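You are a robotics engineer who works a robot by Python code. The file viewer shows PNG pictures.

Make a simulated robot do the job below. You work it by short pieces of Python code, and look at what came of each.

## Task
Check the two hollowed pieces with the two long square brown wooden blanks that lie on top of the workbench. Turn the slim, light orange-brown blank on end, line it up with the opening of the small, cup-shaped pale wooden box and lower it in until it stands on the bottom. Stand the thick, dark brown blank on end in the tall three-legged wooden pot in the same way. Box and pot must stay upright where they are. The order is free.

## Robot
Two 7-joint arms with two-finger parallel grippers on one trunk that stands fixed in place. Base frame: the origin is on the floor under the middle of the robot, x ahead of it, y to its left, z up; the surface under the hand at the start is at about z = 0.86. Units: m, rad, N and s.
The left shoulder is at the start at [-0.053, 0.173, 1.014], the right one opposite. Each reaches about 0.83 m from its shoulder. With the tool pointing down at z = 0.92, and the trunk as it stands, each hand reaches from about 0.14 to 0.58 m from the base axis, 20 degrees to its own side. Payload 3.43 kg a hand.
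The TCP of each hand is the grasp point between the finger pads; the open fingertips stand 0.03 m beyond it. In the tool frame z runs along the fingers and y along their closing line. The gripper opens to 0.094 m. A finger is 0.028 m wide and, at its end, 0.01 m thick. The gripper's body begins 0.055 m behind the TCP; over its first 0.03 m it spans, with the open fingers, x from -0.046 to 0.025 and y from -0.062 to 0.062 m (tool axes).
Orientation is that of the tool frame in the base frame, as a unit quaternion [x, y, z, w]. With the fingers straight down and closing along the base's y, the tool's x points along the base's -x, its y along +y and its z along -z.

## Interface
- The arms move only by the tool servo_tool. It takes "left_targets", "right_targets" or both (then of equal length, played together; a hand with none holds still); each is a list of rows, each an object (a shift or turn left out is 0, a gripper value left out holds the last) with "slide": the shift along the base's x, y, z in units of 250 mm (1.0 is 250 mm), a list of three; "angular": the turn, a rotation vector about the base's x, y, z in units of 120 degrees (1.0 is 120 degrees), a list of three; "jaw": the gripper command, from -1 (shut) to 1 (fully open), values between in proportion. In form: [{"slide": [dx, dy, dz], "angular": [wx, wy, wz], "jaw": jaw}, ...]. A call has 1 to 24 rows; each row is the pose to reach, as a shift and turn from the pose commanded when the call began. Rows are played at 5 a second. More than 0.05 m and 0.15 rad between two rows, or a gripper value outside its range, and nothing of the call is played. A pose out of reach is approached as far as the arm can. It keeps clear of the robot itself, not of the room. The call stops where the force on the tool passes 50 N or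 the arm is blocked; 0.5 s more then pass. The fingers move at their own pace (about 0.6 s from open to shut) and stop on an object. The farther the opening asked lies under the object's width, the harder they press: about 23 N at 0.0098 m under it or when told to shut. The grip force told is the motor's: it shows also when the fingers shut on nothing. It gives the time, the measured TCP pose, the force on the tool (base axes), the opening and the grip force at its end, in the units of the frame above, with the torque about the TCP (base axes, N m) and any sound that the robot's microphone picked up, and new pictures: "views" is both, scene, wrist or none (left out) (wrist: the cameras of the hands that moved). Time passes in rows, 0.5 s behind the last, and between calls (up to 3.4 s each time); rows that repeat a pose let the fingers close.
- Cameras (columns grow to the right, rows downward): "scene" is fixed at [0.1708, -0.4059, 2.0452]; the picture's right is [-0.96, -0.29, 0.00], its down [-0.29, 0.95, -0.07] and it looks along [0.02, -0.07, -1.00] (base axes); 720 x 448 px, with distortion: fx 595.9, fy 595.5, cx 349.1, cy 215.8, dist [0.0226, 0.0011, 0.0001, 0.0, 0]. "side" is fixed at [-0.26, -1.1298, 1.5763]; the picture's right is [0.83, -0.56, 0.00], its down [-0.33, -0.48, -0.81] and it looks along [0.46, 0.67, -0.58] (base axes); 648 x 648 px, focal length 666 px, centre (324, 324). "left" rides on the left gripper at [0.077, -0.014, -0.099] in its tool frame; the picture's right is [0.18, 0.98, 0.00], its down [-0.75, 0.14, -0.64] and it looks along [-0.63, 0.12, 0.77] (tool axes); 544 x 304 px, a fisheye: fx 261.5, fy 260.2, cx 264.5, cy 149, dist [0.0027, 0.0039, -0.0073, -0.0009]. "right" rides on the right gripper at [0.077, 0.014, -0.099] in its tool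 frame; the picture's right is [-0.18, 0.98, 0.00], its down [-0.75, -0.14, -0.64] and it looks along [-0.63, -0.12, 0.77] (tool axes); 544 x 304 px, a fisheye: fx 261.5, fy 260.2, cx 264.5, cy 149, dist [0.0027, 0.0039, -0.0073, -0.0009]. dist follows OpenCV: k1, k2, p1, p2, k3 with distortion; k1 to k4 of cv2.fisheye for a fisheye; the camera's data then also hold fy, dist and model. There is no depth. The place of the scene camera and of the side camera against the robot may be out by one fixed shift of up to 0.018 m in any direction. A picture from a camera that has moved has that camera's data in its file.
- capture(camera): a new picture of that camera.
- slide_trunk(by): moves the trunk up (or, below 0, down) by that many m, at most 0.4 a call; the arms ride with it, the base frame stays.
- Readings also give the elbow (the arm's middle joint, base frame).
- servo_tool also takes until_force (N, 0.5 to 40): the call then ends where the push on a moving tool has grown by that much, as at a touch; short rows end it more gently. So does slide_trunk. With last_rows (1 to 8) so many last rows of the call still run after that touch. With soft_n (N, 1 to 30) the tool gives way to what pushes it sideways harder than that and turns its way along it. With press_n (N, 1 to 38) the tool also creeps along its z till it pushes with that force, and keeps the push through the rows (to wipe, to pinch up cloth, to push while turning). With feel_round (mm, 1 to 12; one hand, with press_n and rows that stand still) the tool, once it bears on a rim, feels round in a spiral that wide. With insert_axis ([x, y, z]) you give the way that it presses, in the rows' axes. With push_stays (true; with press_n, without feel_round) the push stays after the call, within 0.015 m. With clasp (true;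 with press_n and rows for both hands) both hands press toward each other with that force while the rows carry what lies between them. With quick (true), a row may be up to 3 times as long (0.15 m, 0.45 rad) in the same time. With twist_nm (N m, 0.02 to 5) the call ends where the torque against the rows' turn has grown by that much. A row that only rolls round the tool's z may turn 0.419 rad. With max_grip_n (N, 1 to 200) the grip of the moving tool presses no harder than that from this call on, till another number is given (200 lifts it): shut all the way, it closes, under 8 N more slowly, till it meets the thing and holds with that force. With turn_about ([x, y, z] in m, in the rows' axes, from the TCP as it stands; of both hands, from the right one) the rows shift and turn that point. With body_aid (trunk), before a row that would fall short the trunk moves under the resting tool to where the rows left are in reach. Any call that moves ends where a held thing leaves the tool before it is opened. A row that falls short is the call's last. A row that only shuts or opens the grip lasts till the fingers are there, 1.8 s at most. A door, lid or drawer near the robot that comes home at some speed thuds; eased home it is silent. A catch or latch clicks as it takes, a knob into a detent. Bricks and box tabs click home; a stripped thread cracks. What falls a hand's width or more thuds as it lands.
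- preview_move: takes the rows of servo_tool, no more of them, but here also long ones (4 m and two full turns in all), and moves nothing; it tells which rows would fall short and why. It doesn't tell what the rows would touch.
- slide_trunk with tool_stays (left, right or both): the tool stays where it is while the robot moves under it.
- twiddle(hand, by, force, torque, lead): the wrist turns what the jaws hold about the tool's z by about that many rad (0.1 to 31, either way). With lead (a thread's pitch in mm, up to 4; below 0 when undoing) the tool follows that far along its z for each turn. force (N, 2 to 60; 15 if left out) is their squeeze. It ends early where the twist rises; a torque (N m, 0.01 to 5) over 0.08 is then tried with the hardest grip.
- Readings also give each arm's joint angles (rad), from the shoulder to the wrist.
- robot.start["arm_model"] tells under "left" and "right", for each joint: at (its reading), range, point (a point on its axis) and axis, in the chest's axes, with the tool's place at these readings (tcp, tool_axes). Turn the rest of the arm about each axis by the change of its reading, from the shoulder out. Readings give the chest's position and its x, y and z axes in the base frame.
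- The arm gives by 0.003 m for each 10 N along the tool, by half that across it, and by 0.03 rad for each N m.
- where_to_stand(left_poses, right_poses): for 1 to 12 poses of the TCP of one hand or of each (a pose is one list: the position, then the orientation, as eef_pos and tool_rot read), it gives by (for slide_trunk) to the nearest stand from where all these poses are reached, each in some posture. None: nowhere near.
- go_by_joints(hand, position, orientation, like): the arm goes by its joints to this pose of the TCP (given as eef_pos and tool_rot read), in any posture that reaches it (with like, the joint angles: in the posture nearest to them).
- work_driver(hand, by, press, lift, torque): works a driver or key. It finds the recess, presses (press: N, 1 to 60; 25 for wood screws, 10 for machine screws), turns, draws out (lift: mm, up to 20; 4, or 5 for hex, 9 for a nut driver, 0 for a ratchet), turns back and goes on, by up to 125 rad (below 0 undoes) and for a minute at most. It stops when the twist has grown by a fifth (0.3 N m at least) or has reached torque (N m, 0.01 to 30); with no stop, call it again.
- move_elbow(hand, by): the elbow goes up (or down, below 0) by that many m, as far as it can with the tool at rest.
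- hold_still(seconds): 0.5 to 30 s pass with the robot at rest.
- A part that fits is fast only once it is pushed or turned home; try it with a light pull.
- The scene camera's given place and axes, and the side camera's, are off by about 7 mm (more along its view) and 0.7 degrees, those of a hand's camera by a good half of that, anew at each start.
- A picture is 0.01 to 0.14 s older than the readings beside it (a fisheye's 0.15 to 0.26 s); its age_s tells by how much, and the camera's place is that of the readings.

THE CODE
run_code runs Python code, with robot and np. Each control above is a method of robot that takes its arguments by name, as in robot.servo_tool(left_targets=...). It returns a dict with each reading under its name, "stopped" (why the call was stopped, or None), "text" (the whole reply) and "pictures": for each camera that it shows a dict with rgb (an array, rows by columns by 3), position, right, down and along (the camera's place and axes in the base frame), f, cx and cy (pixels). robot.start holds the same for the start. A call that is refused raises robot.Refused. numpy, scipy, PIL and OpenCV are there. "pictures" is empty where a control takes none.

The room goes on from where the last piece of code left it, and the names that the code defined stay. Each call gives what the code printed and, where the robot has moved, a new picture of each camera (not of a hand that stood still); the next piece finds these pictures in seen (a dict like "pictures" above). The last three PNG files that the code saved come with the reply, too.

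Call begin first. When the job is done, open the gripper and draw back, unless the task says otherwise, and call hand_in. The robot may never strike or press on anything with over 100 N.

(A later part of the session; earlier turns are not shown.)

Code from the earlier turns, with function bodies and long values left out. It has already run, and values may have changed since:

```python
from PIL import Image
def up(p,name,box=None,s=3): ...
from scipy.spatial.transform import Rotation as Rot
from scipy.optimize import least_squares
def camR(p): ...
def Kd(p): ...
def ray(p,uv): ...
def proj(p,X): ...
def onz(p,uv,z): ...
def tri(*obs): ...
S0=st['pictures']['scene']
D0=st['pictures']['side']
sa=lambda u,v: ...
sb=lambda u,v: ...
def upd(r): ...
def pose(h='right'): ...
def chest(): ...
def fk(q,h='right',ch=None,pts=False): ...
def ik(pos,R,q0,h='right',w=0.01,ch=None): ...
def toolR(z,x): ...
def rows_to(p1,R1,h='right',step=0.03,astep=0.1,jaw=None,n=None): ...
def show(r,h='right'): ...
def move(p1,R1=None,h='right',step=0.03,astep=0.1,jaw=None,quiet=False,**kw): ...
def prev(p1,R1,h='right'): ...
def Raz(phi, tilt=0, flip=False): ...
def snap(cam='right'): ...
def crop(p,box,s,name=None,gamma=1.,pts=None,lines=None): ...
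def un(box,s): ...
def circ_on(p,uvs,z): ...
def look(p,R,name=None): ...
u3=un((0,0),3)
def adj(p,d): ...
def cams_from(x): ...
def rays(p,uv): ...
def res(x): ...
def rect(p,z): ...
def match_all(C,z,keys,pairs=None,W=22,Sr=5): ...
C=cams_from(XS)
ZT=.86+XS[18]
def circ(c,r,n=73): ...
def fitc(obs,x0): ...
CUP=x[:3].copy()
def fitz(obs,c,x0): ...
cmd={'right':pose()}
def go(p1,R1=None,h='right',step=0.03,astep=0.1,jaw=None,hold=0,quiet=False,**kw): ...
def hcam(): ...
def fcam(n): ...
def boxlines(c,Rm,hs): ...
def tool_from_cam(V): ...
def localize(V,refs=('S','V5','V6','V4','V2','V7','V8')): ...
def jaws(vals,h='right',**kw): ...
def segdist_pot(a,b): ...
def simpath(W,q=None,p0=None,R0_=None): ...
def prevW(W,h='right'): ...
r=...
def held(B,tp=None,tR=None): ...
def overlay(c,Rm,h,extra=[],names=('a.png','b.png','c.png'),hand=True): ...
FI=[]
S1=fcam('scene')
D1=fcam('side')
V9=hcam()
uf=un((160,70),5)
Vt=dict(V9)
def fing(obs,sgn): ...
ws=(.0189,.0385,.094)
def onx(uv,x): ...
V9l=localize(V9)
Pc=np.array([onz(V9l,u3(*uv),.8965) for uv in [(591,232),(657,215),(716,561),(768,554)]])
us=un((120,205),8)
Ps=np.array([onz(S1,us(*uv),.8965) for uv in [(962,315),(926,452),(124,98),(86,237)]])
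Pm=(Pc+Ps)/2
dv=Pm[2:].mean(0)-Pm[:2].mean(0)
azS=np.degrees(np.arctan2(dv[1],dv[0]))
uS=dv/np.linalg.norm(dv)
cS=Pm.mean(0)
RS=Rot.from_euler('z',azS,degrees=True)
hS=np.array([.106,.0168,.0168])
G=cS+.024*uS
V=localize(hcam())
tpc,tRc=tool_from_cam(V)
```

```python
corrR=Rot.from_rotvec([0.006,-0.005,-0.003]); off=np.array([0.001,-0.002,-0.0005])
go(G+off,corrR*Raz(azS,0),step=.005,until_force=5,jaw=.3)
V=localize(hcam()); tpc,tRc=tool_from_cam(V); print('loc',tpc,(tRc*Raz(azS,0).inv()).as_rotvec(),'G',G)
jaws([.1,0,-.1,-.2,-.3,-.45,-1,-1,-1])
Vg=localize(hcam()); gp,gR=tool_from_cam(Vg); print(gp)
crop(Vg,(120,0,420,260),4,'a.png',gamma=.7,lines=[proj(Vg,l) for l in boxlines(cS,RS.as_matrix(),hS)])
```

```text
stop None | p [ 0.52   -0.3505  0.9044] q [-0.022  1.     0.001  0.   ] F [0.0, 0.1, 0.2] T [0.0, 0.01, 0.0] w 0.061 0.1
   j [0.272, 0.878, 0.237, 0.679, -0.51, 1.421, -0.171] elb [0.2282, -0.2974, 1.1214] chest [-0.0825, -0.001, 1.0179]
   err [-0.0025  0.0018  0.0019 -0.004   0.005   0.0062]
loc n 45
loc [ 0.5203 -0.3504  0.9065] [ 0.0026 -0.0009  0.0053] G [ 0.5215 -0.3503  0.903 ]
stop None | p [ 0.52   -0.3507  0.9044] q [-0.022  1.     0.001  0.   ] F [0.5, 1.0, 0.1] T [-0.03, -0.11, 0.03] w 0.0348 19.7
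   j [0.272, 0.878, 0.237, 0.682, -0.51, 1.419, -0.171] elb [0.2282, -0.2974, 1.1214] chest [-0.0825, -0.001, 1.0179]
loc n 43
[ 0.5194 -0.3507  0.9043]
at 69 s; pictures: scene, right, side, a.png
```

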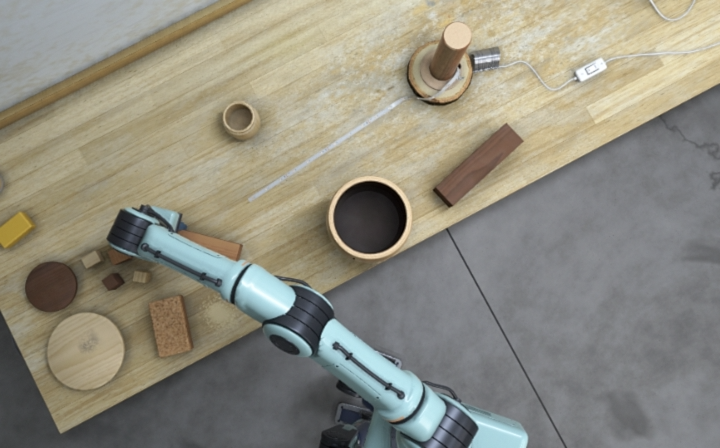

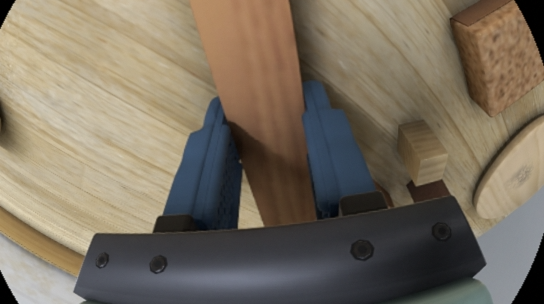

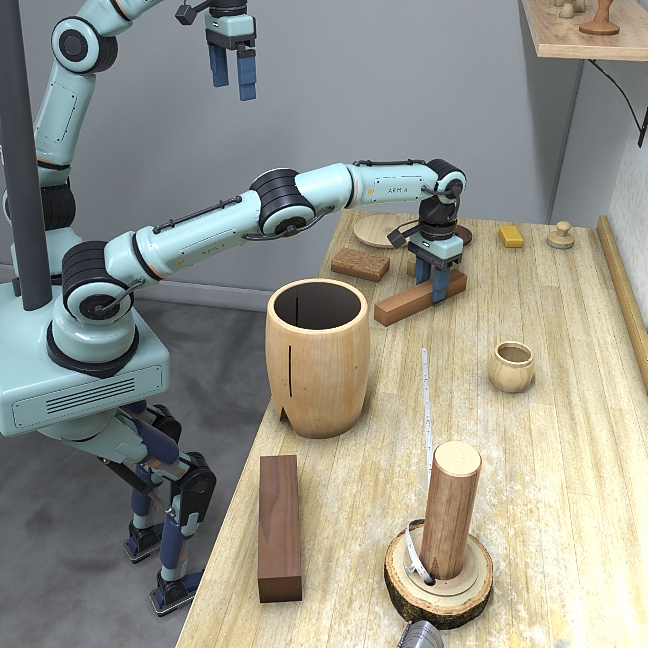

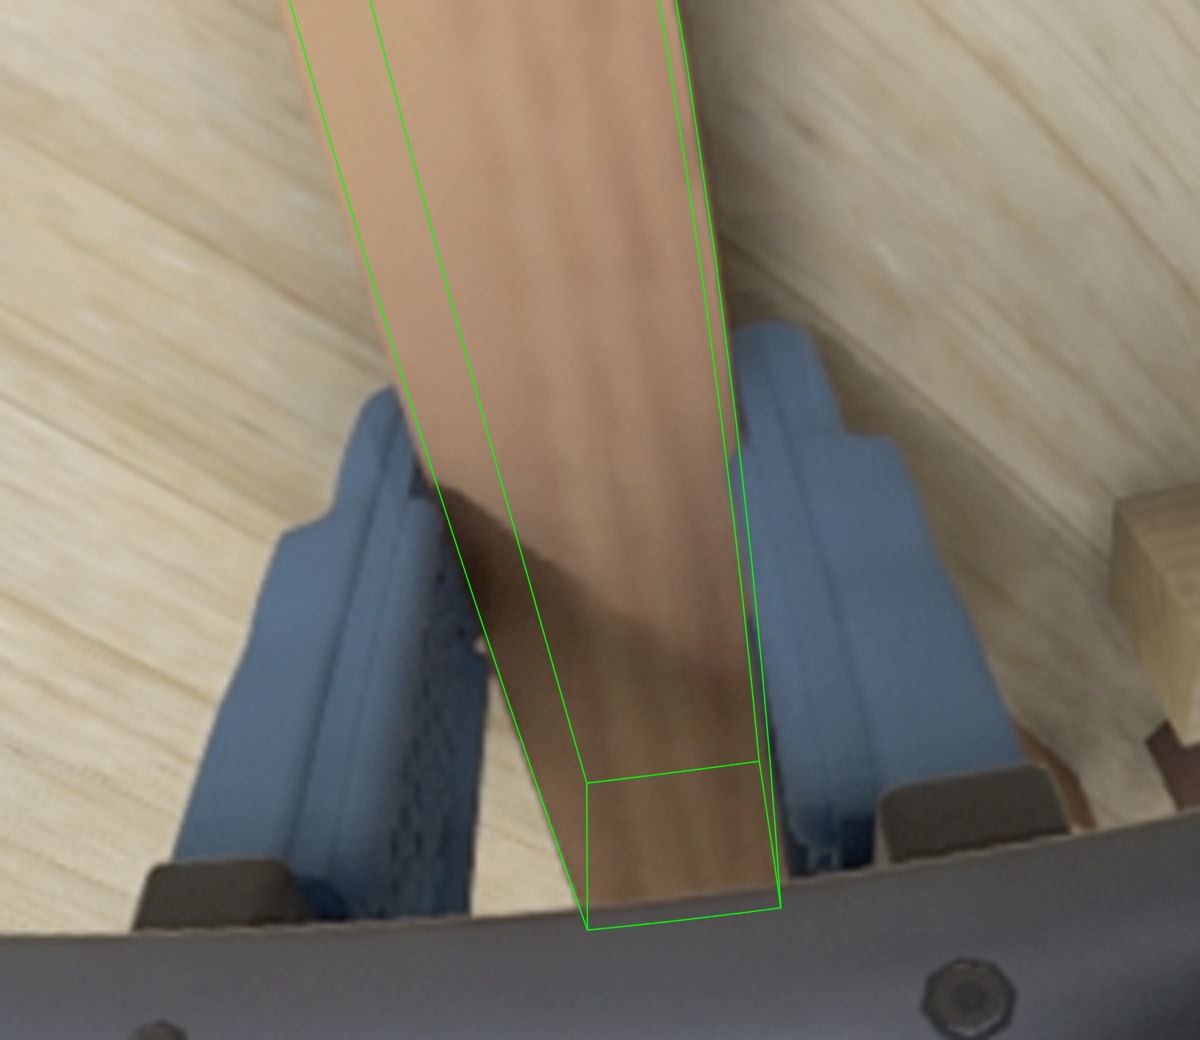

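```python
def edges(V,rows=(5,30,60,90,190,210)):
    a=V['rgb'].astype(float); f=a[...,0]/(a[...,1]+1); out=[]
    for y in rows:
        s=f[y-2:y+3].mean(0); m=np.where(s[170:340]>1.2)[0]+170
        if len(m)==0: out.append(None); continue
        l,r=m[0],m[-1]
        def sub(i,sg):
            lo=s[i-4*sg];hi=s[i+4*sg];w=np.clip((s[i-4:i+5]-lo)/(hi-lo),0,1).sum(); return i+sg*(4.5-w)
        out.append((round(float(sub(l,1)),1),round(float(sub(r,-1)),1)))
    return out
print(edges(Vg))
go(cmd['right'][0]+[0,0,.016],step=.004)
Va=hcam(); print(edges(Va))
show(upd(robot.hold_still(seconds=6)))
Vb=hcam(); print(edges(Vb))
Image.fromarray(np.hstack([crop(v,(160,0,360,240),3) for v in (Vg,Va,Vb)])).save('a.png')
```

```text
[(189.7, 291.2), (197.3, 295.7), (206.6, 301.4), (216.4, 302.8), (251.3, 312.0), (258.7, 315.3)]
stop None | p [ 0.5225 -0.3518  0.9196] q [-0.022  1.     0.001  0.   ] F [0.0, 1.1, -1.7] T [0.01, -0.05, 0.01] w 0.0348 19.9
   j [0.258, 0.881, 0.236, 0.62, -0.508, 1.471, -0.185] elb [0.2276, -0.2962, 1.1259] chest [-0.0824, -0.0011, 1.0179]
   err [ 0.      0.0005  0.0011 -0.004   0.005   0.0062]
[(190.2, 290.7), (197.9, 304.6), (206.9, 300.3), (216.6, 302.9), (251.4, 311.9), (258.6, 315.0)]
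stop None | p [ 0.5225 -0.3515  0.92  ] q [-0.022  1.     0.001  0.001] F [-0.9, 0.8, -1.5] T [0.02, -0.1, 0.01] w 0.0348 20.5
   j [0.257, 0.881, 0.237, 0.623, -0.508, 1.471, -0.185] elb [0.2285, -0.2907, 1.1238] chest [-0.0824, -0.0011, 1.0179]
[(190.1, 290.9), (197.5, 296.5), (207.0, 300.2), (216.7, 302.9), (251.4, 311.8), (258.4, 315.1)]
at 76 s; pictures: scene, right, side, a.png
```

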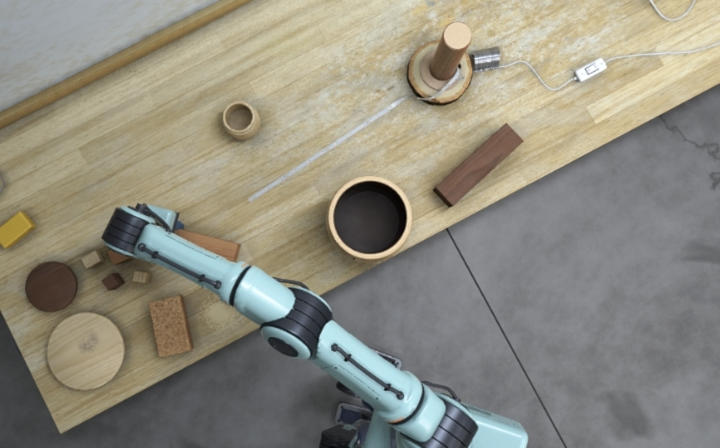

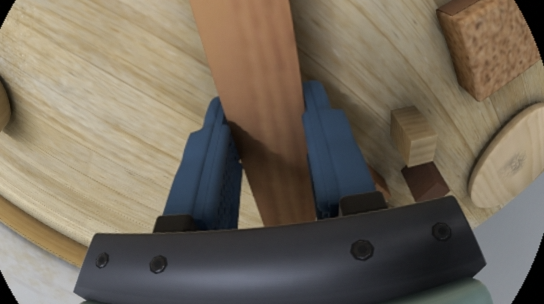

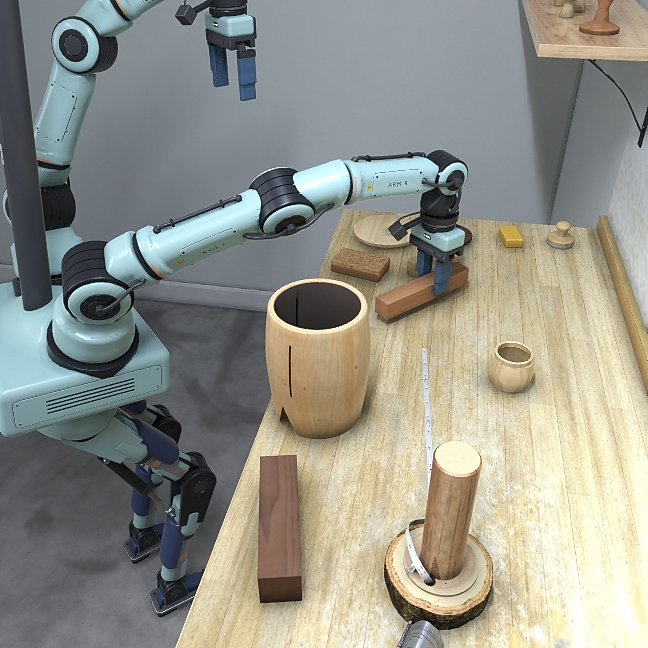

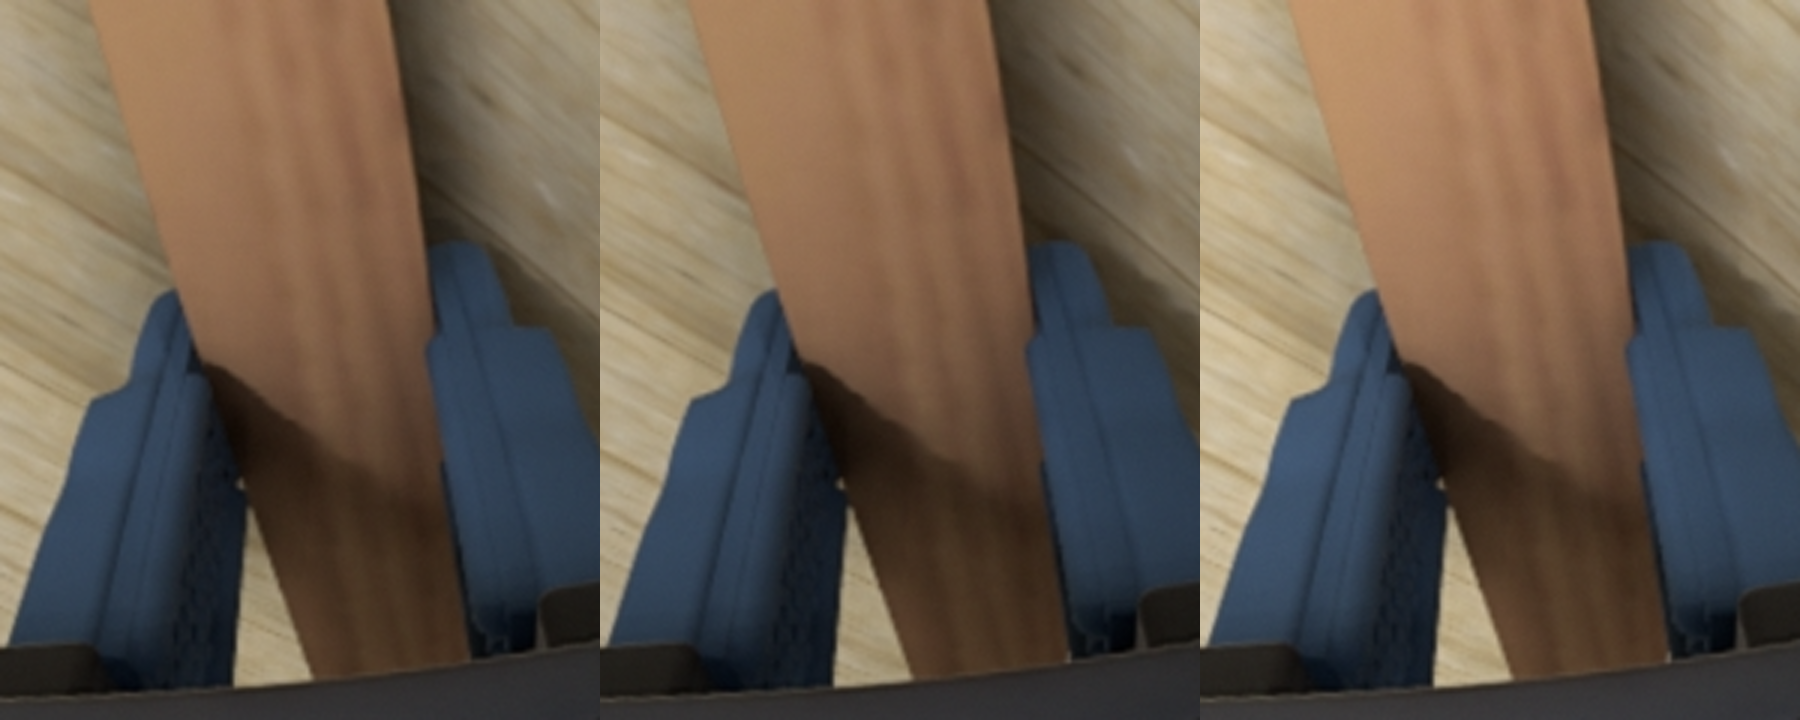

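```python
BS={'c':gR.inv().apply(cS-gp),'R':gR.inv()*RS,'h':np.array([.106,.0172,.0172])}; print(BS['c'],BS['R'].as_rotvec())
W=[([.50,-.37,.945],Raz(-5,0)),([.49,-.40,.995],Raz(-30,28)),([.48,-.45,1.03],Raz(-58,58)),([.47,-.49,1.03],Raz(-70,90))]
simpath(W+[([.458,-.585,1.07],Raz(-70,90)),([.458,-.585,.995],Raz(-70,90)),([.435,-.52,1.0],Raz(-70,90))])
prevW(W+[([.458,-.585,1.07],Raz(-70,90)),([.458,-.585,.995],Raz(-70,90))])
for p,R in W[:2]:
    r=go(p,R,step=.01,astep=.045)
    if r['stopped']: break
    print(edges(hcam()))
```

```text
[0.022  0.0004 0.0246] [ 0.0105 -3.1386 -0.0032]
[ 0.2976  0.7573  0.2254  0.7648 -0.4801  1.446  -0.0681] e 0.0 0.0 dq 0.03 potcl 0.137 elb [ 0.2069 -0.3075  1.1558] wr [ 0.5  -0.37  1.15]
[ 0.2675  0.3501  0.0849  1.4104 -0.6449  0.7633  0.5708] e 0.0 0.0 dq 0.12 potcl 0.146 elb [ 0.1206 -0.3072  1.2537] wr [ 0.4067 -0.3519  1.176 ]
[-0.0358  0.3245 -0.2183  1.6388 -1.602   0.8038  1.8461] e 0.0 0.0 dq 0.18 potcl 0.188 elb [ 0.119  -0.2782  1.2688] wr [ 0.3879 -0.3026  1.1386]
[-0.059   0.5526 -0.3508  1.6694 -2.1171  1.2592  2.4586] e 0.0 0.0 dq 0.11 potcl 0.174 elb [ 0.1759 -0.2631  1.2262] wr [ 0.3999 -0.2974  1.0299]
[ 0.0766  0.4848 -0.4088  1.5407 -2.1912  1.0235  2.4107] e 0.0 0.0 dq 0.03 potcl 0.129 elb [ 0.156  -0.2932  1.2319] wr [ 0.3879 -0.3924  1.0699]
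[ 0.1317  0.6302 -0.4062  1.5555 -2.2468  1.0854  2.5875] e 0.0 0.0 dq 0.02 potcl 0.113 elb [ 0.1865 -0.297   1.1954] wr [ 0.3879 -0.3924  0.9949]
[ 0.0116  0.5415 -0.3812  1.7842 -2.2159  1.2559  2.6101] e 0.0 0.0 dq 0.03 potcl 0.116 elb [ 0.1718 -0.278   1.2238] wr [ 0.3649 -0.3274  0.9999]
every row is in reach
stop None | p [ 0.4991 -0.3686  0.9463] q [ 0.042  0.999  0.001 -0.001] F [-0.6, -0.4, -1.3] T [0.0, -0.01, 0.0] w 0.0348 20.3
   j [0.295, 0.759, 0.223, 0.756, -0.476, 1.454, -0.075] elb [0.2077, -0.3084, 1.1538] chest [-0.0825, -0.001, 1.0179]
   err [-0.0009  0.0014  0.0013  0.0021  0.0019  0.0032]
[(190.0, 291.1), (197.7, 300.9), (206.9, 303.1), (216.7, 336.9), (251.1, 312.1), (258.6, 315.2)]
stop None | p [ 0.4899 -0.3983  0.9967] q [ 0.25   0.938 -0.066  0.231] F [0.1, 0.5, -1.9] T [0.0, -0.01, 0.0] w 0.0348 20.8
   j [0.298, 0.354, 0.134, 1.401, -0.674, 0.784, 0.583] elb [0.1211, -0.3108, 1.252] chest [-0.0825, -0.001, 1.0177]
   err [-0.0001  0.0017  0.0017 -0.0054  0.0072  0.0006]
[(190.2, 289.1), (197.9, 293.6), (207.3, 297.5), (217.0, 302.5), (250.9, 312.8), (258.2, 315.9)]
at 81 s; pictures: scene, right, side
```

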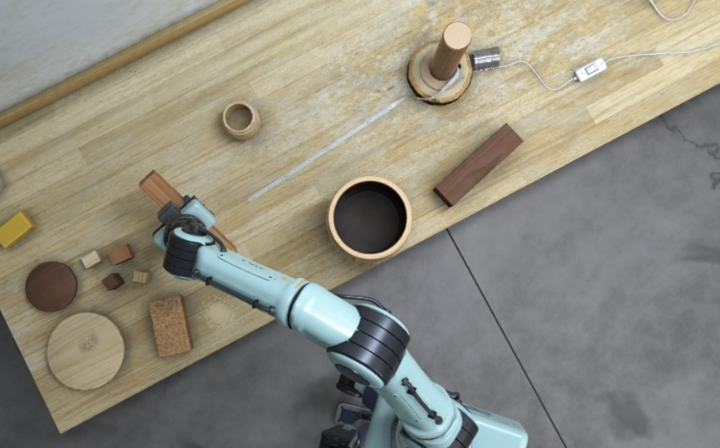

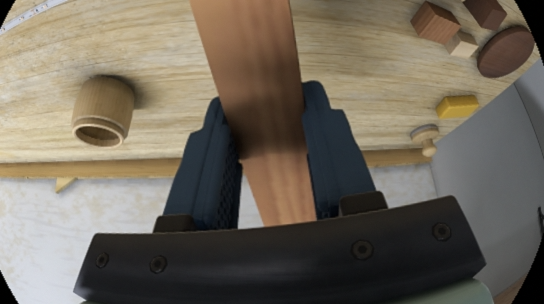

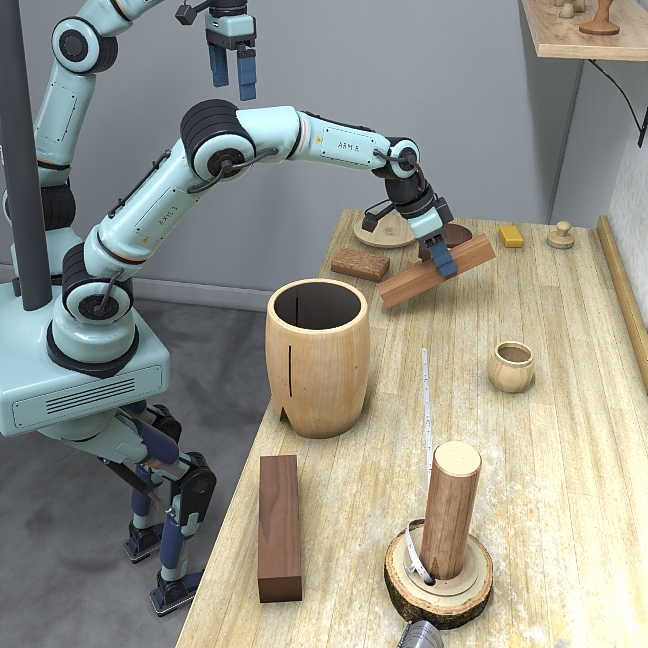

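```python
for p,R in W[2:]:
    r=go(p,R,step=.01,astep=.045)
    if r['stopped']: break
    print(edges(hcam()))
show(upd(robot.hold_still(seconds=1)))
Sv,Dv,V=overlay(*held(BS),BS['h'],[circ(CUP,.0261)])
```

```text
stop None | p [ 0.4789 -0.449   1.0298] q [ 0.425  0.766 -0.236  0.422] F [0.3, 0.1, -1.7] T [0.02, 0.02, 0.02] w 0.0348 21.1
   j [-0.017, 0.321, -0.192, 1.637, -1.599, 0.813, 1.834] elb [0.1184, -0.2806, 1.2668] chest [-0.0825, -0.0011, 1.0177]
   err [-0.0011  0.001  -0.0002  0.0016  0.0043 -0.0024]
[(169.4, 288.9), (170.1, 329.1), (168.4, 297.4), (217.4, 303.0), (251.1, 312.4), (258.3, 315.6)]
stop None | p [ 0.4685 -0.4874  1.0303] q [ 0.405  0.58  -0.407  0.578] F [-0.2, -1.1, -1.3] T [0.06, 0.02, 0.0] w 0.0348 20.9
   j [-0.049, 0.546, -0.332, 1.674, -2.121, 1.269, 2.45] elb [0.1749, -0.2639, 1.2291] chest [-0.0825, -0.0011, 1.0177]
   err [-0.0015  0.0026  0.0003 -0.0007  0.0039 -0.0013]
[(190.8, 288.5), (198.3, 293.0), (207.7, 297.2), (217.6, 302.4), (251.5, 311.7), (258.9, 314.9)]
stop None | p [ 0.4685 -0.4872  1.0301] q [ 0.405  0.579 -0.407  0.578] F [-0.1, -0.2, -0.9] T [0.04, 0.01, -0.03] w 0.0348 20.9
   j [-0.049, 0.548, -0.332, 1.674, -2.121, 1.271, 2.45] elb [0.1749, -0.2639, 1.2291] chest [-0.0825, -0.0011, 1.0177]
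a.png (np.int64(163), np.int64(88), np.int64(266), np.int64(188)) 8
b.png (np.int64(445), np.int64(198), np.int64(545), np.int64(377)) 5
at 89 s; pictures: scene, right, side, a.png, b.png, c.png
```

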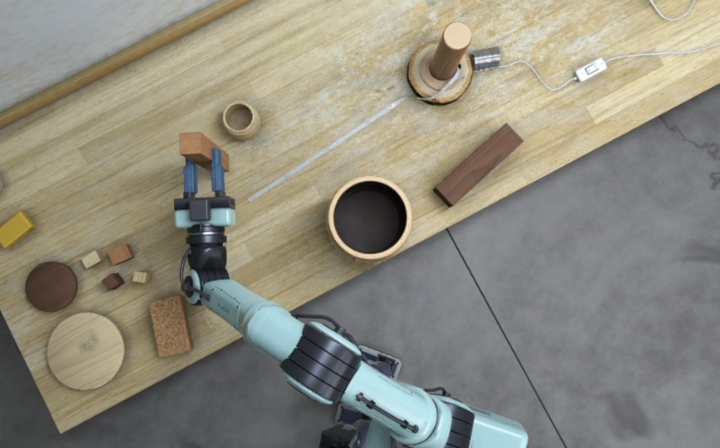

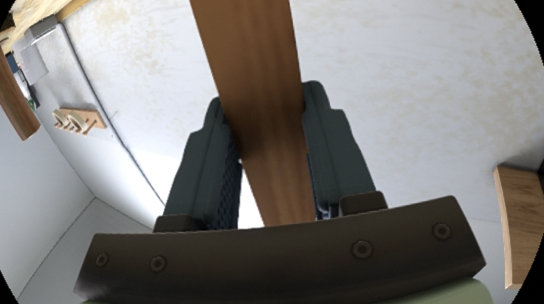

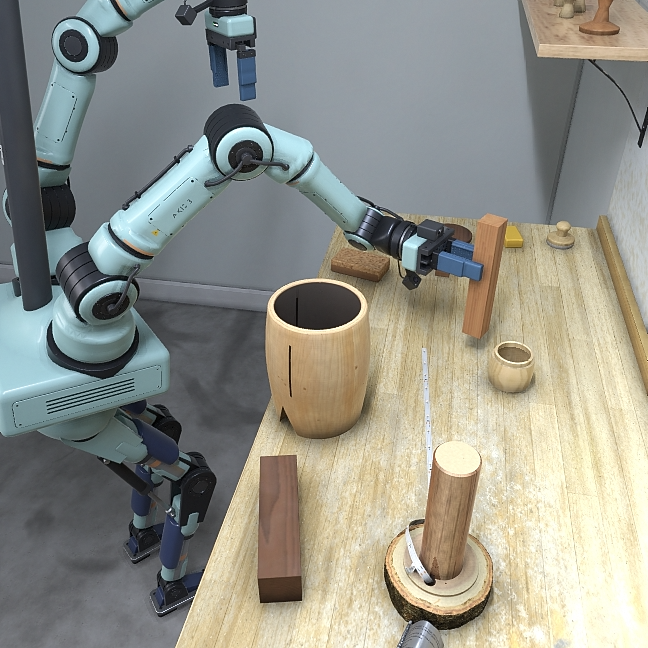

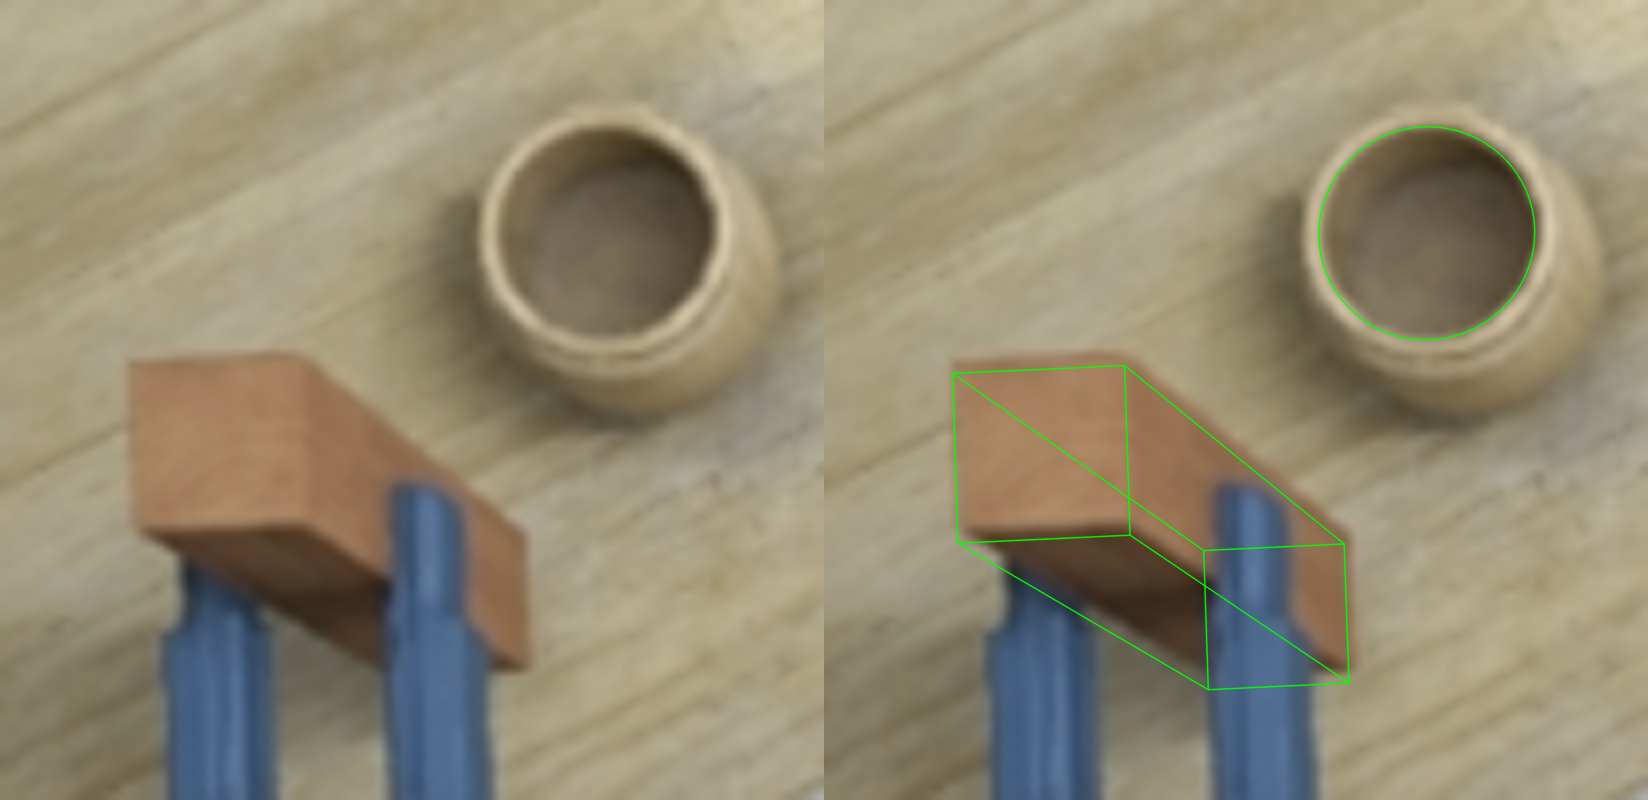

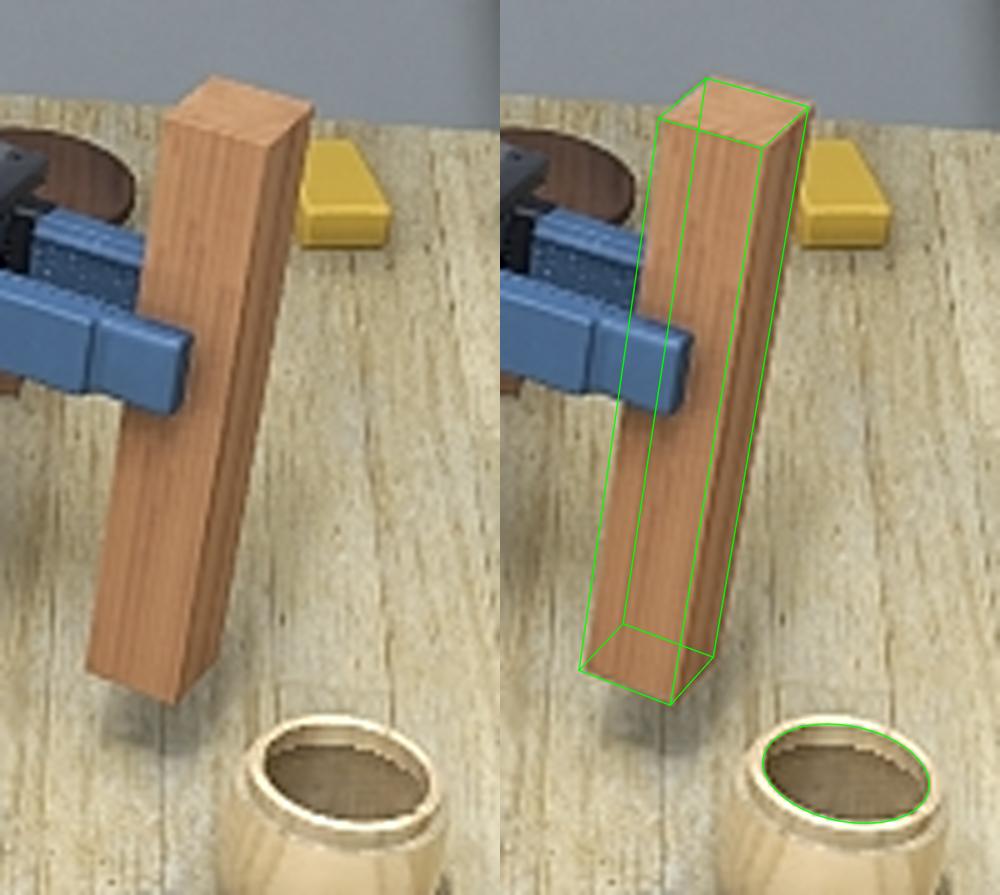

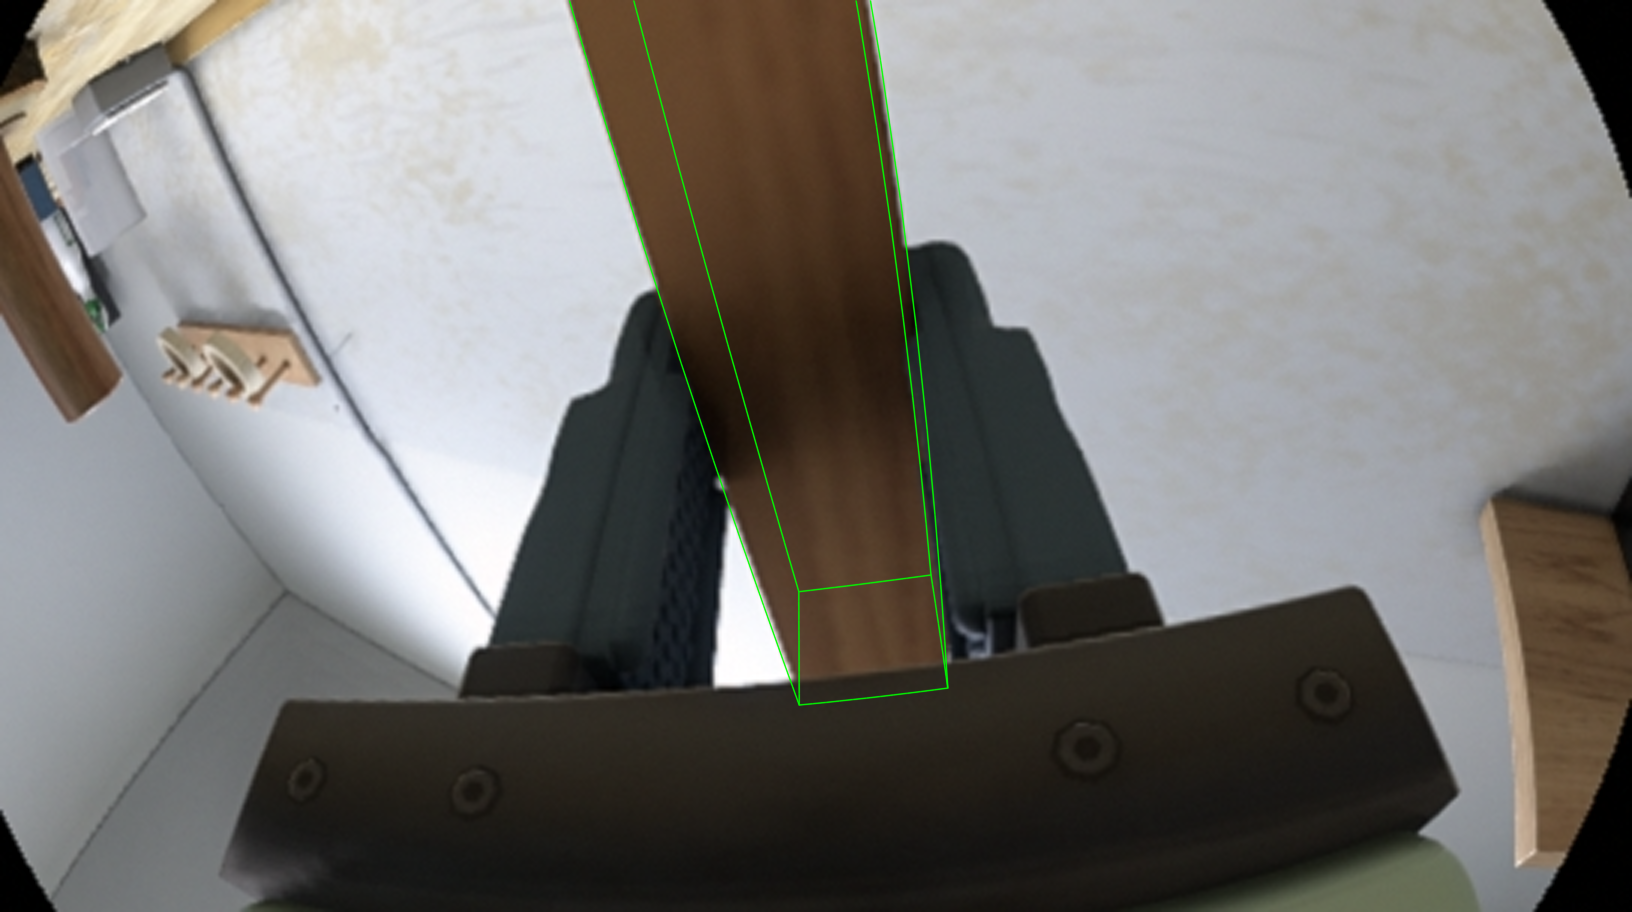

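```python
from scipy.ndimage import map_coordinates
def avgcam(n,k=3):
    vs=[fcam(n) for i in range(k)]; v=dict(vs[0]); v['rgb']=np.mean([x['rgb'].astype(float) for x in vs],0).round().astype(np.uint8); return v
def prof(im,uv,nrm,ts):
    P=uv[None]+ts[:,None]*nrm[None]; return np.stack([map_coordinates(im[...,c],[P[:,1],P[:,0]],order=1) for c in range(3)],1)
def sil_pts(v,c,Rm,h,n=24,zmin=None):
    out=[];o=Rm.T@(v['position']-c)
    for ax in range(3):
        a,b=[i for i in range(3) if i!=ax]
        for s1 in(-1,1):
            for s2 in(-1,1):
                if (s1*o[a]>h[a])==(s2*o[b]>h[b]): continue
                for t in np.linspace(-.9,.9,n) if ax==0 else np.linspace(-.6,.6,5):
                    P=np.zeros(3);P[ax]=t;P[a]=s1;P[b]=s2;e=np.zeros(3);e[ax]=1
                    if zmin is None or (c+Rm@(P*h))[2]>zmin: out.append((P,e))
    return out
isslim=lambda ci:ci[0]/(ci[1]+1)>1.22
def fitbox(vs,c,Rm,h,inside=isslim,free_h=False,zmin=None,name=None):
    c=np.array(c);h=np.array(h);ts=np.arange(-4,4.01,.25)
    for it in range(4):
        E=[]
        for v in vs:
            im=v['rgb'].astype(float);cc=proj(v,c)[0];Ev=[]
            for P,e in sil_pts(v,c,Rm,h,zmin=zmin):
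                X=c+Rm@(P*h);u0,u1=proj(v,[X,X+Rm@e*.002]);t=(u1-u0)/np.linalg.norm(u1-u0);nr=np.array([t[1],-t[0]])
                if nr@(u0-cc)<0:nr=-nr
                pr=prof(im,u0,nr,ts);ci=pr[2:7].mean(0);co=pr[-7:-2].mean(0);d=co-ci
                if not inside(ci) or inside(co) or co[2]>co[0]*1.1 or np.linalg.norm(d)<22: continue
                w=(pr-ci)@d/(d@d);k=np.where((w[:-1]<.5)&(w[1:]>=.5))[0]
                if len(k)!=1: continue
                k=k[0];t0=ts[k]+.25*(.5-w[k])/(w[k+1]-w[k]);Ev.append((P,u0+t0*nr,nr))
            E.append([np.array(x) for x in zip(*Ev)])
        def f(x):
            R2=Rot.from_rotvec(x[3:6]).as_matrix()@Rm;h2=h+np.array([x[6],x[7],x[7]])*free_h;r=[]
            for i,(v,(P,u,nr)) in enumerate(zip(vs,E)):
                r.append(((proj(v,c+x[:3]+(P*h2)@R2.T)-u)*nr).sum(1)/.2-x[8+i])
            return np.r_[np.concatenate(r),x[:3]/.01,x[3:6]/.03,x[6:8]/.001,x[8:]/1.]
        s=least_squares(f,np.zeros(8+len(vs)),loss='soft_l1',x_scale=np.r_[[.001]*8,[1]*len(vs)]);x=s.x
        c=c+x[:3];Rm=Rot.from_rotvec(x[3:6]).as_matrix()@Rm;h=h+np.array([x[6],x[7],x[7]])*free_h
    print('fit n',[len(e[0]) for e in E],'res px',round(float(np.median(np.abs(s.fun)))*.2,3),'bias',x[8:]*.2,'h',h)
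    if name:
        ims=[]
        for v,e in zip(vs,E):
            L=[proj(v,l) for l in boxlines(c,Rm,h)+[circ(CUP,.0261)]*(inside is isslim)];uv=np.vstack(L);m=((uv.min(0)+uv.max(0))/2).astype(int)
            hh=50 if v.get('model')=='radial' else 100
            ims.append(crop(v,(m[0]-hh*4//5,m[1]-hh,m[0]+hh*4//5,m[1]+hh),500//hh,pts=e[1],lines=L))
        Image.fromarray(np.hstack(ims)).save(name)
    return c,Rm,h
def rimfit(v,c,r=.028):
    # brightest ring (top of the rim) on the plane z=c[2]
    im=v['rgb'].astype(float).mean(2);P=[]
    for a in np.linspace(0,2*np.pi,60,endpoint=False):
        rr=np.arange(.024,.0325,.0002);X=c+np.c_[rr*np.cos(a),rr*np.sin(a),0*rr];uv=proj(v,X)
        g=map_coordinates(im,[uv[:,1],uv[:,0]],order=3);k=g.argmax()
        if 0<k<len(rr)-1:P.append(X[k,:2])
    P=np.array(P);s=least_squares(lambda x:(np.hypot(*(P-x[:2]).T)-x[2])/.0003,np.r_[c[:2],r],loss='soft_l1');return s.x
Sv=avgcam('scene');Dv=avgcam('side')
print('rim S',rimfit(Sv,CUP),'D',rimfit(Dv,CUP),'V3',rimfit(C['V3'],CUP),'V2',rimfit(C['V2'],CUP),'V4',rimfit(C['V4'],CUP))
c,Rm=held(BS); c2,R2,h2=fitbox([Sv,Dv],c+[.0005,-.002,0],Rm,BS['h'],free_h=True,name='a.png')
print(c,c2,R2[:,0],Rm[:,0])
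```

```text
rim S [ 0.465  -0.609   0.0286] D [ 0.4662 -0.6078  0.0283] V3 [ 0.4655 -0.6096  0.0286] V2 [ 0.4657 -0.6094  0.0287] V4 [ 0.4648 -0.6097  0.0287]
fit n [47, 55] res px 0.118 bias [-0.0886  0.0617] h [0.1063 0.0172 0.0172]
[ 0.4772 -0.5102  1.0081] [ 0.477  -0.5127  1.0097] [0.0029 0.0006 1.    ] [-0.0025 -0.0036  1.    ]
at 89 s; pictures: a.png
```

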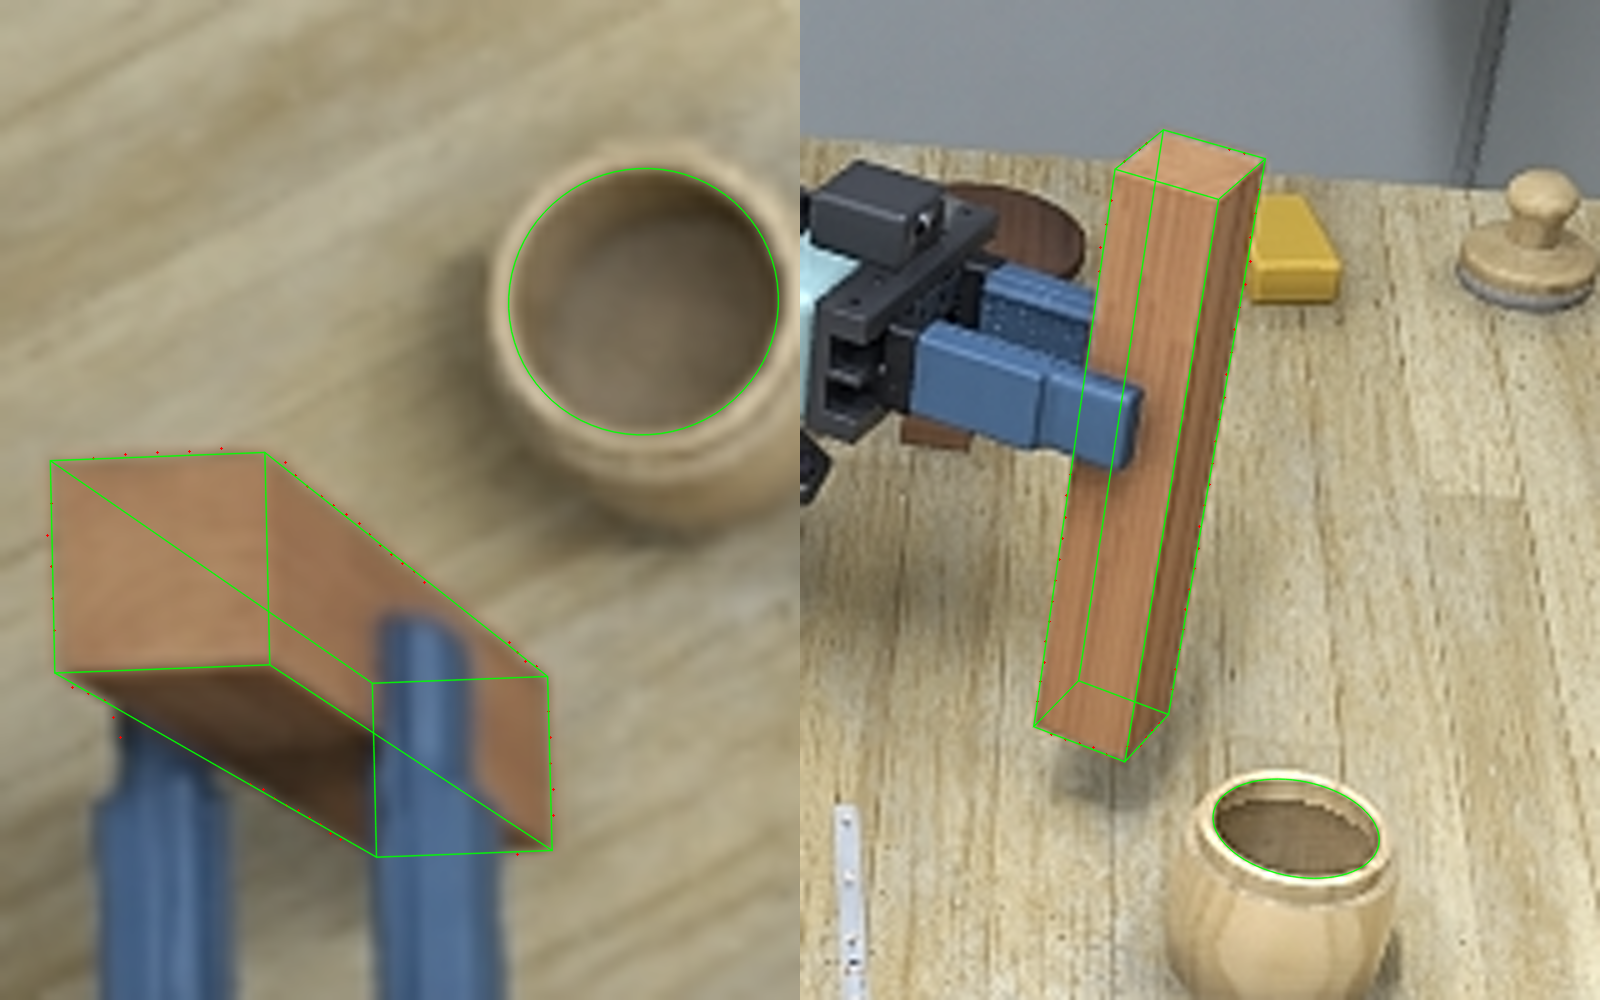

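```python
CUP=np.array([0.4650,-0.6088,0.923]); print('rim S',rimfit(Sv,CUP),'D',rimfit(Dv,CUP))
hS=h2.copy()
def setB(c,Rm,h): 
    p,R=cmd['right']; return {'c':R.inv().apply(c-p),'R':R.inv()*Rot.from_matrix(Rm),'h':h}
BS=setB(c2,R2,hS)
bot=c2-R2[:,0]*hS[0]; print(bot)
go(cmd['right'][0]+[0,0,.942-bot[2]],step=.01,quiet=True)
go(cmd['right'][0]+np.r_[CUP[:2]-bot[:2],0],step=.01,quiet=True)
go(cmd['right'][0]+[0,0,-.007],step=.003,hold=2)
def meas(name='a.png',zmin=None):
    global BS
    Sv=avgcam('scene',2);Dv=avgcam('side',2)
    c,Rm=held(BS,*cmd['right']); c,Rm,h=fitbox([Sv,Dv],c,Rm,hS,name=name,zmin=zmin)
    BS=setB(c,Rm,h); bot=c-Rm[:,0]*h[0]; print('bottom',bot,'off mm',(bot-CUP)*1000,'axis',Rm[:,0]); return bot,Rm,Sv,Dv
bot,Rm,Sv,Dv=meas()
```

```text
rim S [ 0.4648 -0.6088  0.0286] D [ 0.465  -0.6086  0.0283]
[ 0.4767 -0.5128  0.9034]
stop None | p [ 0.4576 -0.5839  1.0622] q [ 0.405  0.58  -0.407  0.578] F [0.3, 0.1, -2.6] T [0.03, 0.01, 0.02] w 0.0348 20.6
   j [0.098, 0.497, -0.386, 1.541, -2.201, 1.038, 2.419] elb [0.159, -0.2958, 1.2266] chest [-0.0825, -0.0011, 1.0177]
   err [-0.0007  0.0021  0.0006 -0.0007  0.0039 -0.0013]
fit n [39, 55] res px 0.091 bias [-0.0922  0.2017] h [0.1063 0.0172 0.0172]
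bottom [ 0.4661 -0.6087  0.9357] off mm [ 1.0995  0.1335 12.6654] axis [0.0023 0.0022 1.    ]
at 94 s; pictures: scene, right, side, a.png
```

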